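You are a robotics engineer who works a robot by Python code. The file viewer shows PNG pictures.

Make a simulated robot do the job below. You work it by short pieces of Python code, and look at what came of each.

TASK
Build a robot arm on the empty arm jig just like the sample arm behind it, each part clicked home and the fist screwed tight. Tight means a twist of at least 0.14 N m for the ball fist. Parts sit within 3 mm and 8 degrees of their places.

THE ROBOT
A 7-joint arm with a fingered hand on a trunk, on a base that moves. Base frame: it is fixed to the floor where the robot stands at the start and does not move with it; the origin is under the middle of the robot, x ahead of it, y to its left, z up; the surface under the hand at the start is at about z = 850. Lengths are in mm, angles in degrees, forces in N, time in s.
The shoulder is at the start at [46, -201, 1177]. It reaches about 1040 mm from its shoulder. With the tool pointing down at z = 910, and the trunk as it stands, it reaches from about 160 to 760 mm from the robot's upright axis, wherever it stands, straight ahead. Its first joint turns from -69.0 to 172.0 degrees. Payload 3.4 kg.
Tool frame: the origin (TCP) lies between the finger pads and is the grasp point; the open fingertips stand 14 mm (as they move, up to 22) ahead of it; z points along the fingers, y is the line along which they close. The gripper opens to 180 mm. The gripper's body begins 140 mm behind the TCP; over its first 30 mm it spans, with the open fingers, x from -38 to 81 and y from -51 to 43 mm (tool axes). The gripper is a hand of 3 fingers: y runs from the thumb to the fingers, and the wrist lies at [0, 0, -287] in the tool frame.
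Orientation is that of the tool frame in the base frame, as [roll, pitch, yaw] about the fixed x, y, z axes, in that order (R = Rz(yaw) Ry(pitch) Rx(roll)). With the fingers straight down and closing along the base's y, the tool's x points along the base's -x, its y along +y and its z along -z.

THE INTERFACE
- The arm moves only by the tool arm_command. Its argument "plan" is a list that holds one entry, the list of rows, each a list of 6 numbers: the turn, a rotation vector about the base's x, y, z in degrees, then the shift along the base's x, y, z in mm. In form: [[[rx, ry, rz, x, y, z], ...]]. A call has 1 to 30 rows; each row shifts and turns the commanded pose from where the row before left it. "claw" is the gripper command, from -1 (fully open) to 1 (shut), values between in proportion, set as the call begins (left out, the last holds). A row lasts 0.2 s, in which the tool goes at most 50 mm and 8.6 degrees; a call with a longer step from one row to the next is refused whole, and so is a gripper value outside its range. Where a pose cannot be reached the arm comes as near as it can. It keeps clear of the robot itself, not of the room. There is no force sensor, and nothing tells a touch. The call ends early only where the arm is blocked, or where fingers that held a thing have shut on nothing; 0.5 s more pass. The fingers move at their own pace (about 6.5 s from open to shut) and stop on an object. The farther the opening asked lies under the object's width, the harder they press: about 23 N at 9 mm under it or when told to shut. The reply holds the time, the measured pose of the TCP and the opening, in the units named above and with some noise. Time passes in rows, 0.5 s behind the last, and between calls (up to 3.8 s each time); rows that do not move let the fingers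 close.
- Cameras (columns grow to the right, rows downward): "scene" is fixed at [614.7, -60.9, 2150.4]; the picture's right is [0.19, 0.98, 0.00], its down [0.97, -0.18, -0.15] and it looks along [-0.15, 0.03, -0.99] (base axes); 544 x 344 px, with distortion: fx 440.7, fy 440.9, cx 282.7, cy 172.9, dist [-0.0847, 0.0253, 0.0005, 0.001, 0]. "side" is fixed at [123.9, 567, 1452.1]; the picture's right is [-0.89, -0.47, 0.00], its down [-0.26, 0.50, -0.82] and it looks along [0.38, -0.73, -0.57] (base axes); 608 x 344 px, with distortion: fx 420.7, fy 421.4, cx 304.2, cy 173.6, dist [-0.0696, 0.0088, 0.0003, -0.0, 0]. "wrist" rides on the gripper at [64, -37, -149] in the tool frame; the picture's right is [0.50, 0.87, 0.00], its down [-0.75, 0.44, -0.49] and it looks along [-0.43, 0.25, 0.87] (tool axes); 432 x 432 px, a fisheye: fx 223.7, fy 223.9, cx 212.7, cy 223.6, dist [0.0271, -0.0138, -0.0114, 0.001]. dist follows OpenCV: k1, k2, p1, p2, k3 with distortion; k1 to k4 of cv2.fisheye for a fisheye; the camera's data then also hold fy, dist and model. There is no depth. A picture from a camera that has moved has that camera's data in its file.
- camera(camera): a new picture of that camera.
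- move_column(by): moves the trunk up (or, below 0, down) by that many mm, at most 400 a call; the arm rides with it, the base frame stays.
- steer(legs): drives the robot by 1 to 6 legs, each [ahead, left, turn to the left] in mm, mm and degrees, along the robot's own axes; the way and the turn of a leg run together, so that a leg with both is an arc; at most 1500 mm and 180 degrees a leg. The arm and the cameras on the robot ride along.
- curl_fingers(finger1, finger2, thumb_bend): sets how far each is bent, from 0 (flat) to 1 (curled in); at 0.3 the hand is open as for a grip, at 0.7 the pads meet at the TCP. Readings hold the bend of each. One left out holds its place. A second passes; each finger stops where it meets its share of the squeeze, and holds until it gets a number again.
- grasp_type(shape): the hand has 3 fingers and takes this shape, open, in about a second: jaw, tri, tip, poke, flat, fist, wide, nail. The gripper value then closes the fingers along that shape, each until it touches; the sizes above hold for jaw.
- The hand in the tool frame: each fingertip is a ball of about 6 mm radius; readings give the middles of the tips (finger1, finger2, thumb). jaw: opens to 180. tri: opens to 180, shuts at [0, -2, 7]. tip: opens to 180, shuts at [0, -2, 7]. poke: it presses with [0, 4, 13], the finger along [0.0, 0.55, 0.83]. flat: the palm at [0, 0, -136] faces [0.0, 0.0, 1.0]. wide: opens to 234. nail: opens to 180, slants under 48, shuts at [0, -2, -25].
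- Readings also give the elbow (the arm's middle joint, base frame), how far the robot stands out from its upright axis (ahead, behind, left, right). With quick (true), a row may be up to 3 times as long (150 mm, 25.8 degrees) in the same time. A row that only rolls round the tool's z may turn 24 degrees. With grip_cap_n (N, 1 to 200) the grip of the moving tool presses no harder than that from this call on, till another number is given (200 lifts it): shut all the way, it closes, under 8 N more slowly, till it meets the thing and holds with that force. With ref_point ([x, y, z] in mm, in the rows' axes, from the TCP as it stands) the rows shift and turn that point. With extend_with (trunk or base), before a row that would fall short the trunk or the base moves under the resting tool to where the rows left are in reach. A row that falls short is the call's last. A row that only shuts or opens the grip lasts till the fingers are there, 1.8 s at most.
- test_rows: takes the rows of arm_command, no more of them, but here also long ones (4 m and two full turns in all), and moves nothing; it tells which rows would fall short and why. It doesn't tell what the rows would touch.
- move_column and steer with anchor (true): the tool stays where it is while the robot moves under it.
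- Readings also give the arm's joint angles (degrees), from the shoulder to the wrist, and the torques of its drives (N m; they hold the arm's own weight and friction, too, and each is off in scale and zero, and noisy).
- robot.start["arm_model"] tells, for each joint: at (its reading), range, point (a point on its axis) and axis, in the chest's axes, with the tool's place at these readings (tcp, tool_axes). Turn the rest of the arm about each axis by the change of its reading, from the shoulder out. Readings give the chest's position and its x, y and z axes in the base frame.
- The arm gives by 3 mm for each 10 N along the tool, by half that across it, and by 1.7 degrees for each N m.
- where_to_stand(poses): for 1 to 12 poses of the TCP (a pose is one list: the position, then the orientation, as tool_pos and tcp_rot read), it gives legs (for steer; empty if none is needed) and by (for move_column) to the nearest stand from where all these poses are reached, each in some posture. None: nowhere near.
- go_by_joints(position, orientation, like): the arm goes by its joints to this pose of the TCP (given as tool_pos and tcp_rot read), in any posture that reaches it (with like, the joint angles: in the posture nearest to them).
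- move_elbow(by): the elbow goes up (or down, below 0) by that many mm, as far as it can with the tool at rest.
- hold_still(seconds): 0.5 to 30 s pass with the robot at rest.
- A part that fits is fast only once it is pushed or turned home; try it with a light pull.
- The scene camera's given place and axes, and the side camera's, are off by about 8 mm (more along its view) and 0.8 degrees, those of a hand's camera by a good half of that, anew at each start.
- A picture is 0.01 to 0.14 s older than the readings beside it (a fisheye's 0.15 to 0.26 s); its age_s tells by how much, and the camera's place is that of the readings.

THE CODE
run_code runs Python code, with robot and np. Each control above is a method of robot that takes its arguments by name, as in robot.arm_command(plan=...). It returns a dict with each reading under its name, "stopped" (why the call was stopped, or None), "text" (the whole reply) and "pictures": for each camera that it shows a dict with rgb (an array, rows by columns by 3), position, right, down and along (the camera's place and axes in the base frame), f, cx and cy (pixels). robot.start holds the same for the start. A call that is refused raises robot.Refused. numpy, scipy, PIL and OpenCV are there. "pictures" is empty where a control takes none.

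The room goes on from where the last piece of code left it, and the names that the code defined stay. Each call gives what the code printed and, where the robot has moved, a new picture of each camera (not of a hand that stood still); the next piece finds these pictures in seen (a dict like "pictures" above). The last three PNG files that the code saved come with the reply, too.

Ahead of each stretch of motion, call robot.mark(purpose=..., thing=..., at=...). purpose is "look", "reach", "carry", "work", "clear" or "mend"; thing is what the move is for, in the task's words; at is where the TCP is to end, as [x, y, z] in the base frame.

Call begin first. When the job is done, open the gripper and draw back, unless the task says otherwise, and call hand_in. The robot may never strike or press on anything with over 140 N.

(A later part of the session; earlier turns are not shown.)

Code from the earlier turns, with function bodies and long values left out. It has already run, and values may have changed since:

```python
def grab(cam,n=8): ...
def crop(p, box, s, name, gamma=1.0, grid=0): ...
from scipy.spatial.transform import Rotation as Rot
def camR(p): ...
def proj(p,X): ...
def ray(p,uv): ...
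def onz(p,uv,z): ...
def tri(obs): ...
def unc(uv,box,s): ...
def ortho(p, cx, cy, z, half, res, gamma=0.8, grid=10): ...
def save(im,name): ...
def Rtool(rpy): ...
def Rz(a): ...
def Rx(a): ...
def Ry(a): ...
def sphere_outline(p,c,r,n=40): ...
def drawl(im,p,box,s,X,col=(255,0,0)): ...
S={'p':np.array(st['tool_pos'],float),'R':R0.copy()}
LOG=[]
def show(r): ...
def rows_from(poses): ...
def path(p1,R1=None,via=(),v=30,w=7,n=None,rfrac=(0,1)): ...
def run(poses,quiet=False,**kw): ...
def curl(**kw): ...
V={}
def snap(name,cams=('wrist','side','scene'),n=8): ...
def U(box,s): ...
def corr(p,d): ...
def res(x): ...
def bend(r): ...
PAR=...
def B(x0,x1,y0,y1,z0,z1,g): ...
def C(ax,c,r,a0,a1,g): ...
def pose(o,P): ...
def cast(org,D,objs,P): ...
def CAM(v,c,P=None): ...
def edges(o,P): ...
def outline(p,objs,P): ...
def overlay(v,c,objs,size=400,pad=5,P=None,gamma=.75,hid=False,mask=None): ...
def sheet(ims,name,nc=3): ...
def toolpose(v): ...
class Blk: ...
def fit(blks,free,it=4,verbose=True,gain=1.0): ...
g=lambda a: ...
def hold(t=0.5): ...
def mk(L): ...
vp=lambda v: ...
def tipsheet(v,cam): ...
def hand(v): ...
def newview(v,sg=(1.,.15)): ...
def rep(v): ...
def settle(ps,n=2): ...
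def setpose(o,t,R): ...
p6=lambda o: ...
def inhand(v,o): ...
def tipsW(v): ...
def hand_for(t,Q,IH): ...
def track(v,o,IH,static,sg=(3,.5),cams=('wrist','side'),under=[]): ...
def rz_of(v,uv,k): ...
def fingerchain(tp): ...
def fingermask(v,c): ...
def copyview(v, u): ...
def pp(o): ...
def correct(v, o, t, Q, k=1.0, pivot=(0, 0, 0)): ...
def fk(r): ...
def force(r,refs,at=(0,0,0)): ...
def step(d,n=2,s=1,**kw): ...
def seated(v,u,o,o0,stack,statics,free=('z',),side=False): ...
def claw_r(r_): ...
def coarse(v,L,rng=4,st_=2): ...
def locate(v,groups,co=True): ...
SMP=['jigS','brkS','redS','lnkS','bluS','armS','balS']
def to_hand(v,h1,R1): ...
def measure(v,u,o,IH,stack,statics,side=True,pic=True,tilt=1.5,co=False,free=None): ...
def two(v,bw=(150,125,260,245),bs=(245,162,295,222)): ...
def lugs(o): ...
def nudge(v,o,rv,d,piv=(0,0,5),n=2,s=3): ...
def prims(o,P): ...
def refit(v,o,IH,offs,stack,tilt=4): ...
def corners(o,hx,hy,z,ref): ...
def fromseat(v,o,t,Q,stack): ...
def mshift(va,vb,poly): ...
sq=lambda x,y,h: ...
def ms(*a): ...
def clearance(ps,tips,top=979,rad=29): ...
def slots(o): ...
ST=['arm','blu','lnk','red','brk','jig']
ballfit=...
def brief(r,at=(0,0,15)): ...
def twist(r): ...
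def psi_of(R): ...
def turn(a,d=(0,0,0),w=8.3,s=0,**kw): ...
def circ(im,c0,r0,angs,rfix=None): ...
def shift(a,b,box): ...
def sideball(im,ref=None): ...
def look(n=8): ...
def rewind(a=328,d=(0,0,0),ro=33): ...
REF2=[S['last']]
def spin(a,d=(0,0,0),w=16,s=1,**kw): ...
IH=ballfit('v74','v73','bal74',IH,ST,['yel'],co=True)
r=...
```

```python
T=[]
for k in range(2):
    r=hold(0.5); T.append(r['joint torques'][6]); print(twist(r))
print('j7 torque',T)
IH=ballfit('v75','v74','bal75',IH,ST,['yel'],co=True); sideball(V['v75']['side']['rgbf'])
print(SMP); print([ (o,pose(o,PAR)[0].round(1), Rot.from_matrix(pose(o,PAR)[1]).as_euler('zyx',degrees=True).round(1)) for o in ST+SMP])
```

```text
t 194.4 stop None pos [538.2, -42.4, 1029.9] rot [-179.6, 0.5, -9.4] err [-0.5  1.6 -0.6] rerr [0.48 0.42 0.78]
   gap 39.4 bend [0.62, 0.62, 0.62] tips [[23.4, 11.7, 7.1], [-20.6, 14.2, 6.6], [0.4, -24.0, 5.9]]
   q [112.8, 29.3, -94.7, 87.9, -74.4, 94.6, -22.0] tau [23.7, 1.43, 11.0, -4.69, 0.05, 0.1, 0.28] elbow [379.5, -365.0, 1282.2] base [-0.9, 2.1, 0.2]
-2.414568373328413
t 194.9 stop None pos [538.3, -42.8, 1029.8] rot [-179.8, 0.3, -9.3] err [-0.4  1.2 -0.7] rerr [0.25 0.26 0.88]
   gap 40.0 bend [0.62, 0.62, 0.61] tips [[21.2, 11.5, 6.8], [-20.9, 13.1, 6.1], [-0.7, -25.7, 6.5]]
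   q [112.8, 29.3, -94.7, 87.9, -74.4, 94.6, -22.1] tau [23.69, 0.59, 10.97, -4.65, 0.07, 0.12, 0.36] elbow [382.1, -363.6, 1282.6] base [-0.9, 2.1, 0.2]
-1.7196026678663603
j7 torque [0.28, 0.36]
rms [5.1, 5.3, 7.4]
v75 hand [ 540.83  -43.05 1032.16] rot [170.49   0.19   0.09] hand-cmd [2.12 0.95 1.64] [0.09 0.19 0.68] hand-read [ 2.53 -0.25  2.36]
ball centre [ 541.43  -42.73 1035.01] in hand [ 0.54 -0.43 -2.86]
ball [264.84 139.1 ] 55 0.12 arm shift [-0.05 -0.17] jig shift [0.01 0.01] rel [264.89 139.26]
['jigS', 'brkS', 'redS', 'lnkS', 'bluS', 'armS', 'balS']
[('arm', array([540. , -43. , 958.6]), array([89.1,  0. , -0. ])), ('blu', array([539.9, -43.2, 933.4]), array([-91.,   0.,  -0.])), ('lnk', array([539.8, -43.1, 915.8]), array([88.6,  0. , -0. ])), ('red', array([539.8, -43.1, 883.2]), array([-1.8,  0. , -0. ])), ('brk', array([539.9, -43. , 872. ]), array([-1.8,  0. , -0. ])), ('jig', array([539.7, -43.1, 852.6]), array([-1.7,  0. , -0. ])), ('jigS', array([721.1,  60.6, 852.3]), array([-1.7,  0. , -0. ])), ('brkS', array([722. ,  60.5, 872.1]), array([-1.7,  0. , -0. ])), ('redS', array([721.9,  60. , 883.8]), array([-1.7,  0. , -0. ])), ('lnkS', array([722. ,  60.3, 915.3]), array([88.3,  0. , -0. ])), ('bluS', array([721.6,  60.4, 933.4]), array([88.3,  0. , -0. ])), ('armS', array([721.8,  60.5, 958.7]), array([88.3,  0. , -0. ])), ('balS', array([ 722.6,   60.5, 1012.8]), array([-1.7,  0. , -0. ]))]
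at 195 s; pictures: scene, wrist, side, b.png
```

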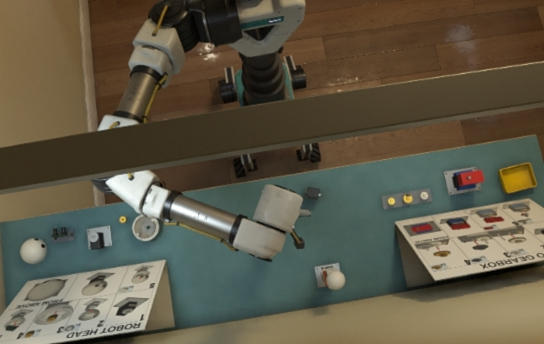

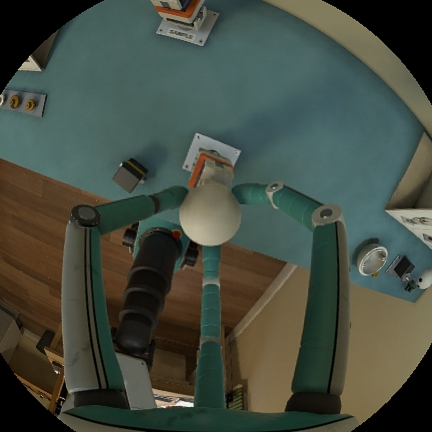

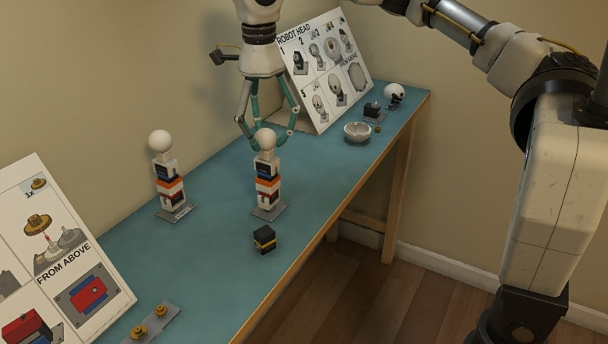

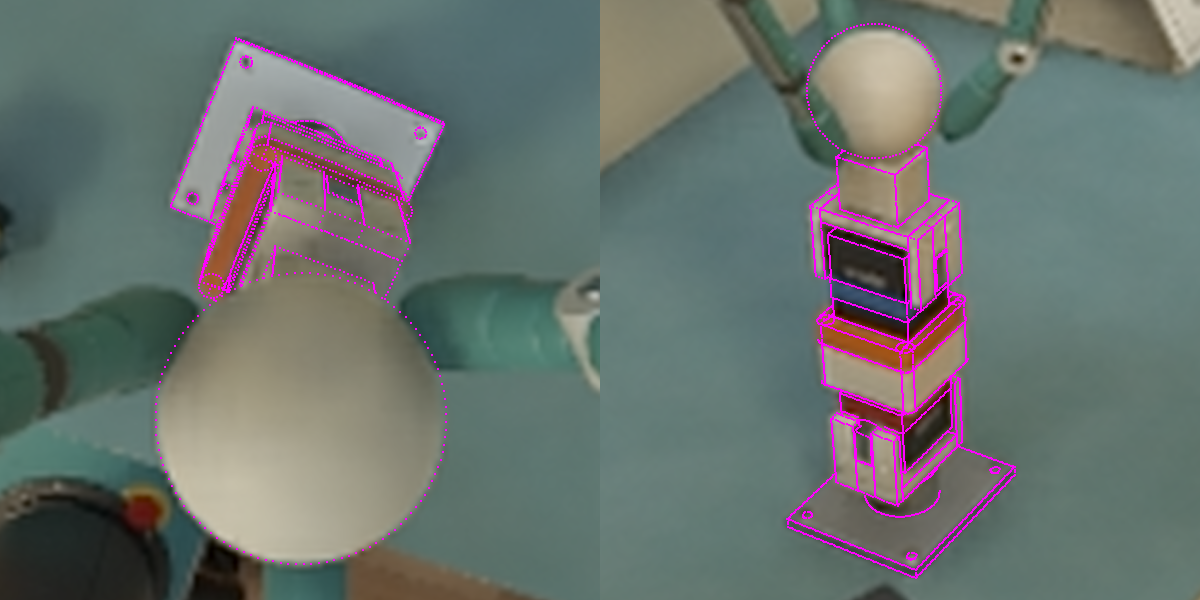

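```python
print(robot.start['tool_pos'], max(l[0][2] for l in LOG))
tgt=np.array([478,-62,1125.])
ps=[(S['p'].copy(),S['R'])]*4+path(tgt,via=[S['p']+[0,0,85]],v=22)
t=robot.test_rows(plan=[rows_from(ps)]); print(t['text']); print(np.round([p[0] for p in ps],1))
```

```text
[444.7, 37.8, 1082.3] 1051.8153260285749
every row is in reach
fingertips at the last pose, as now bent (base frame): [[498.0, -78.0, 1119.0], [455.0, -71.0, 1120.0], [482.0, -37.0, 1119.0]]
[[ 538.7  -44.  1030.5]
 [ 538.7  -44.  1030.5]
 [ 538.7  -44.  1030.5]
 [ 538.7  -44.  1030.5]
 [ 538.7  -44.  1039.1]
 [ 538.7  -44.  1056.2]
 [ 538.1  -44.2 1077.6]
 [ 534.5  -45.2 1098.6]
 [ 521.8  -49.  1114.7]
 [ 502.3  -54.8 1121. ]
 [ 486.1  -59.6 1123.7]
 [ 478.   -62.  1125. ]]
at 195 s; pictures: scene, wrist, side
```

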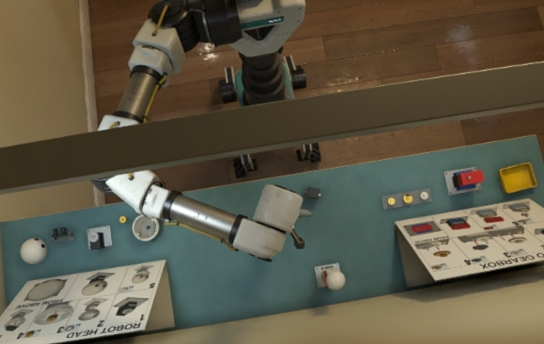

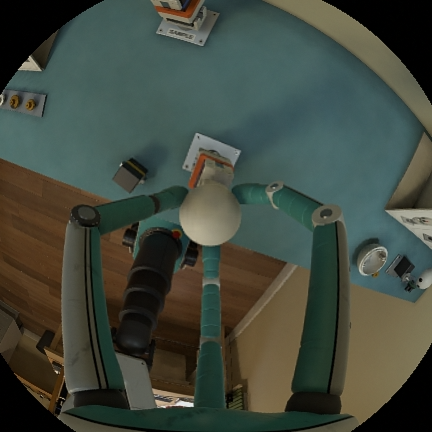

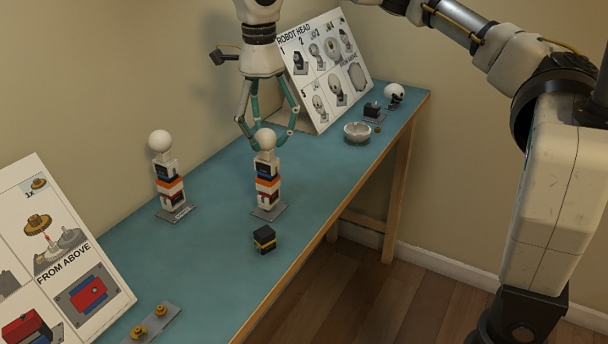

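```python
tgt=np.array([545,-105,1125.])
ps=[(S['p'].copy(),S['R'])]*4+path(tgt,via=[S['p']+[0,0,85]],v=20)
print(robot.test_rows(plan=[rows_from(ps)])['text'])
robot.mark(purpose='clear',thing='ball fist',at=[float(x) for x in tgt])
r=run(settle(ps,2),claw=-0.6)
```

```text
every row is in reach
fingertips at the last pose, as now bent (base frame): [[565.0, -121.0, 1119.0], [522.0, -114.0, 1120.0], [549.0, -80.0, 1119.0]]
t 199.6 stop None pos [543.7, -104.0, 1127.7] rot [-179.7, 0.3, -10.0] err [-1.3  1.   2.7] rerr [0.35 0.24 0.18]
   gap 142.8 bend [0.38, 0.38, 0.38] tips [[67.3, 39.4, 6.6], [-66.7, 39.3, 6.4], [-0.1, -77.8, 7.6]]
   q [120.4, 33.7, -92.4, 82.3, -70.2, 104.1, -29.4] tau [20.95, -3.32, 9.58, -4.18, 0.32, -0.08, 0.01] elbow [353.3, -387.7, 1319.1] base [-0.9, 2.1, 0.2]
at 200 s; pictures: scene, wrist, side
```

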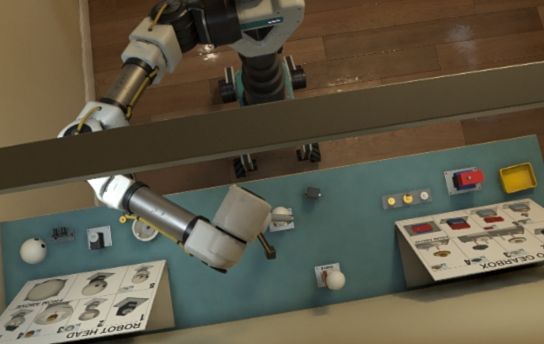

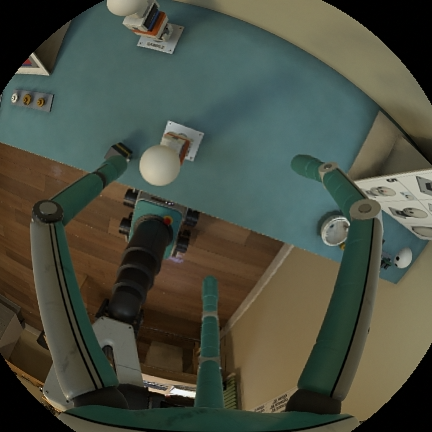

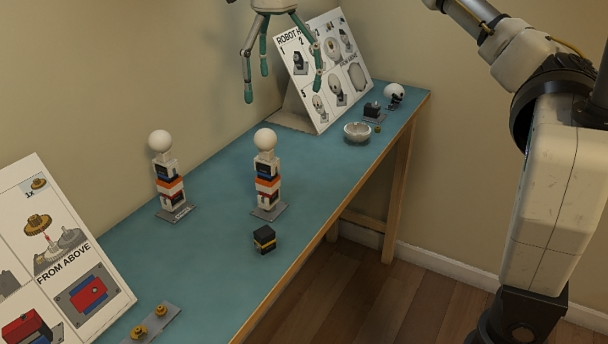

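```python
newview('v76'); p=grab('side',24); sideball(p['rgbf'])
a=crop(p,(140,122,205,228),9,None,0.8); b=crop(p,(235,122,300,228),9,None,0.8)
sheet([a,b],'a.png',2)
s0=robot.start['pictures']['scene']['rgb']; s1=V['v76']['scene']['rgb']
save(np.vstack([crop(s0,(0,130,544,344),2.5,None),crop(s1,(0,130,544,344),2.5,None)]),'b.png')
sheet([crop(V['v70']['wrist'],(180,120,300,370),4,None,.8),crop(V['v76']['wrist'],(100,0,220,250),4,None,.8)],'c.png',2)
# fit each part's height and yaw in the side picture
P0=dict(PAR)
setpose('balF',np.array([540,-43.1,1033.0-PAR['bal_c']]),np.eye(3))
for objs in (['balF']+ST, SMP[::-1]):
    pr=[o+'_z' for o in objs[:-1]]+[o+'_a' for o in objs[1:-1]]
    fit(mk([('v76','side',objs)]),pr,it=8,gain=1.3,verbose=False)
    print([(o,round(float(pose(o,PAR)[0][2]),1),round(float(Rot.from_matrix(pose(o,PAR)[1]).as_euler('zyx',degrees=True)[0]),1)) for o in objs])
```

```text
ball [264.85 139.22] 55 0.09 arm shift [-0.02 -0.05] jig shift [0.01 0.  ] rel [264.87 139.27]
[('balF', 1013.0, 0.0), ('arm', 958.5, 88.6), ('blu', 933.0, -90.4), ('lnk', 915.7, 88.9), ('red', 883.6, -2.3), ('brk', 872.3, -1.6), ('jig', 852.6, -1.7)]
[('balS', 1012.0, -1.7), ('armS', 958.2, 87.7), ('bluS', 933.4, 88.3), ('lnkS', 915.0, 88.2), ('redS', 882.9, -3.9), ('brkS', 871.7, -1.3), ('jigS', 852.3, -1.7)]
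at 200 s; pictures: a.png, b.png, c.png
```

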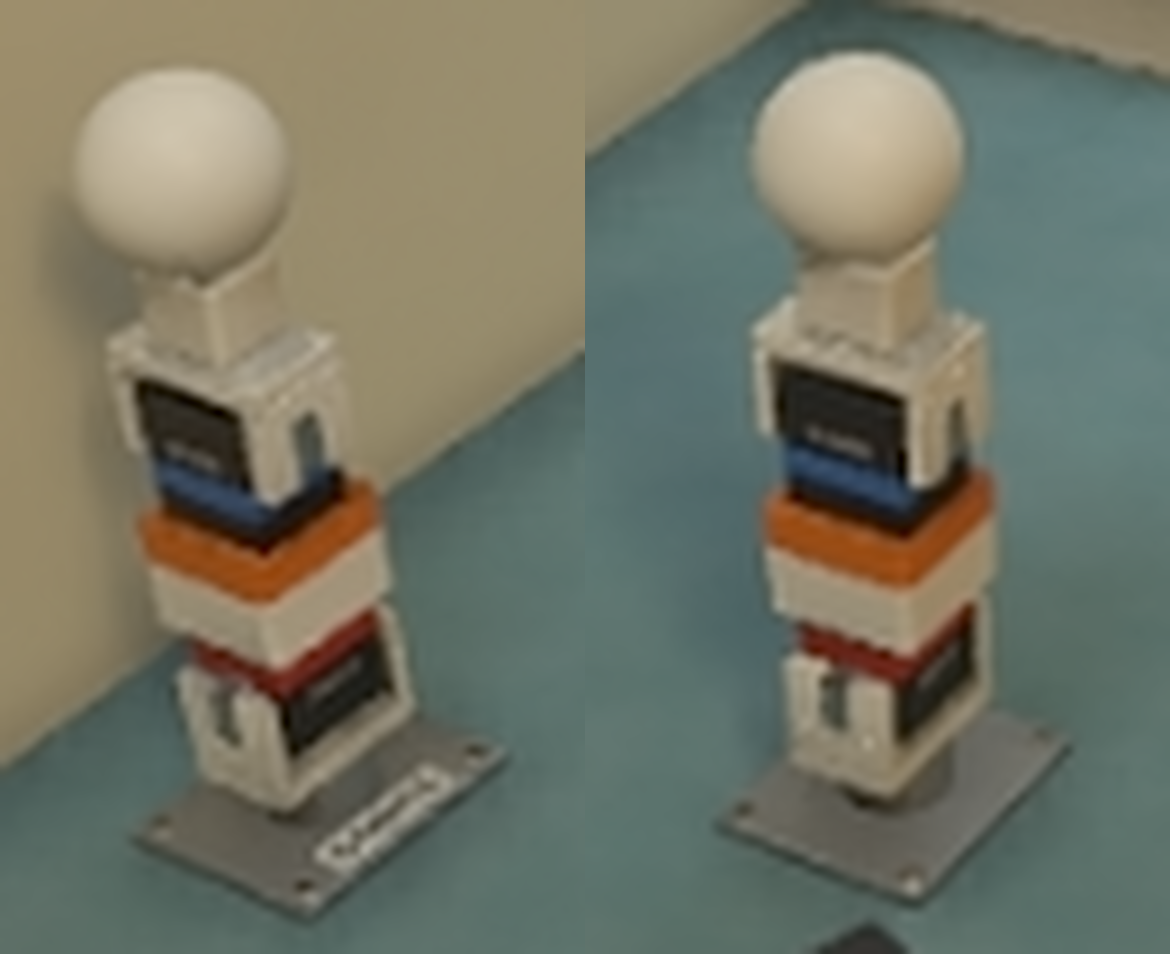

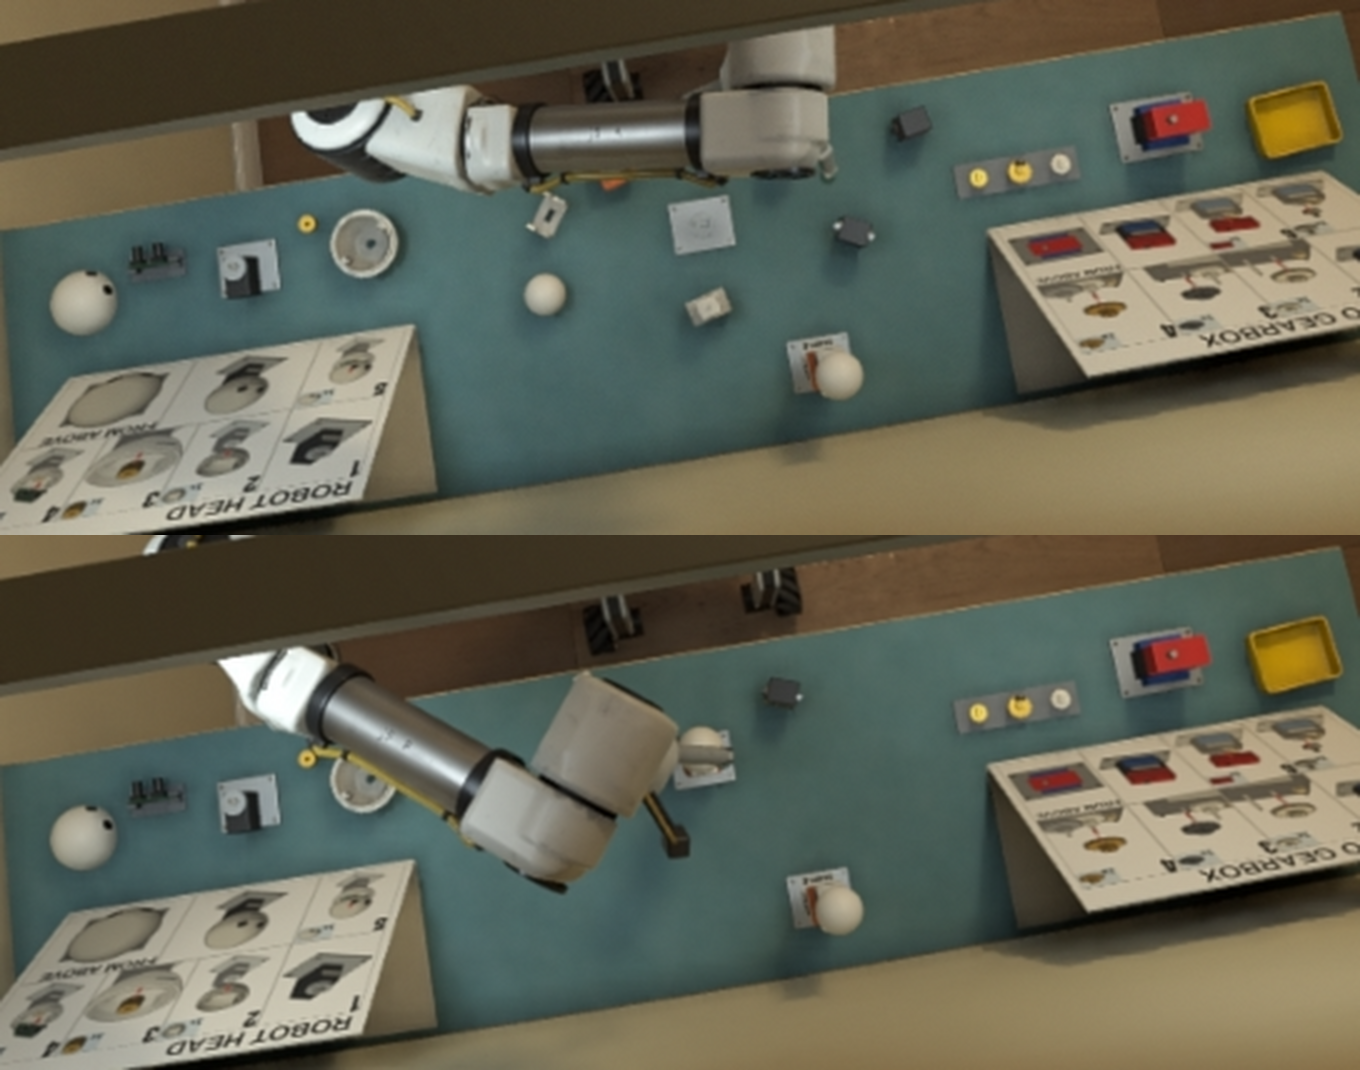

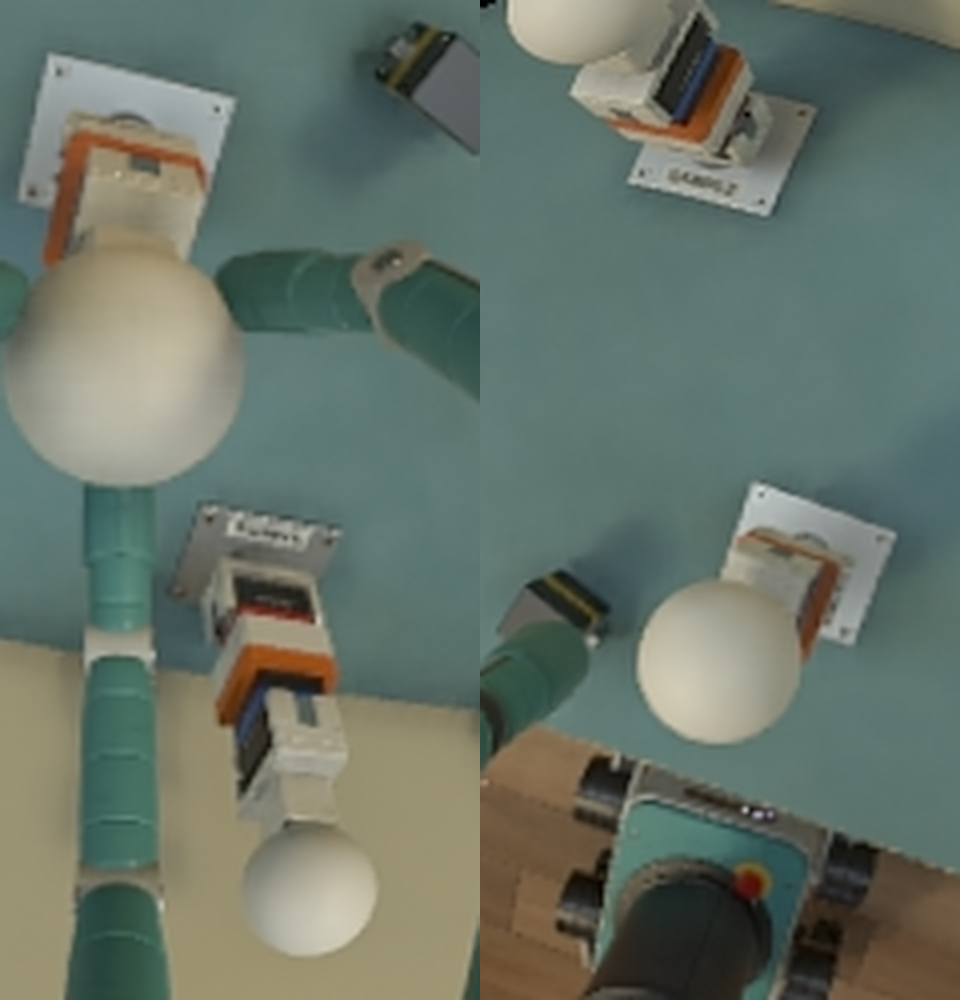

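Request:
hand_in()

```text
Handed in.
```

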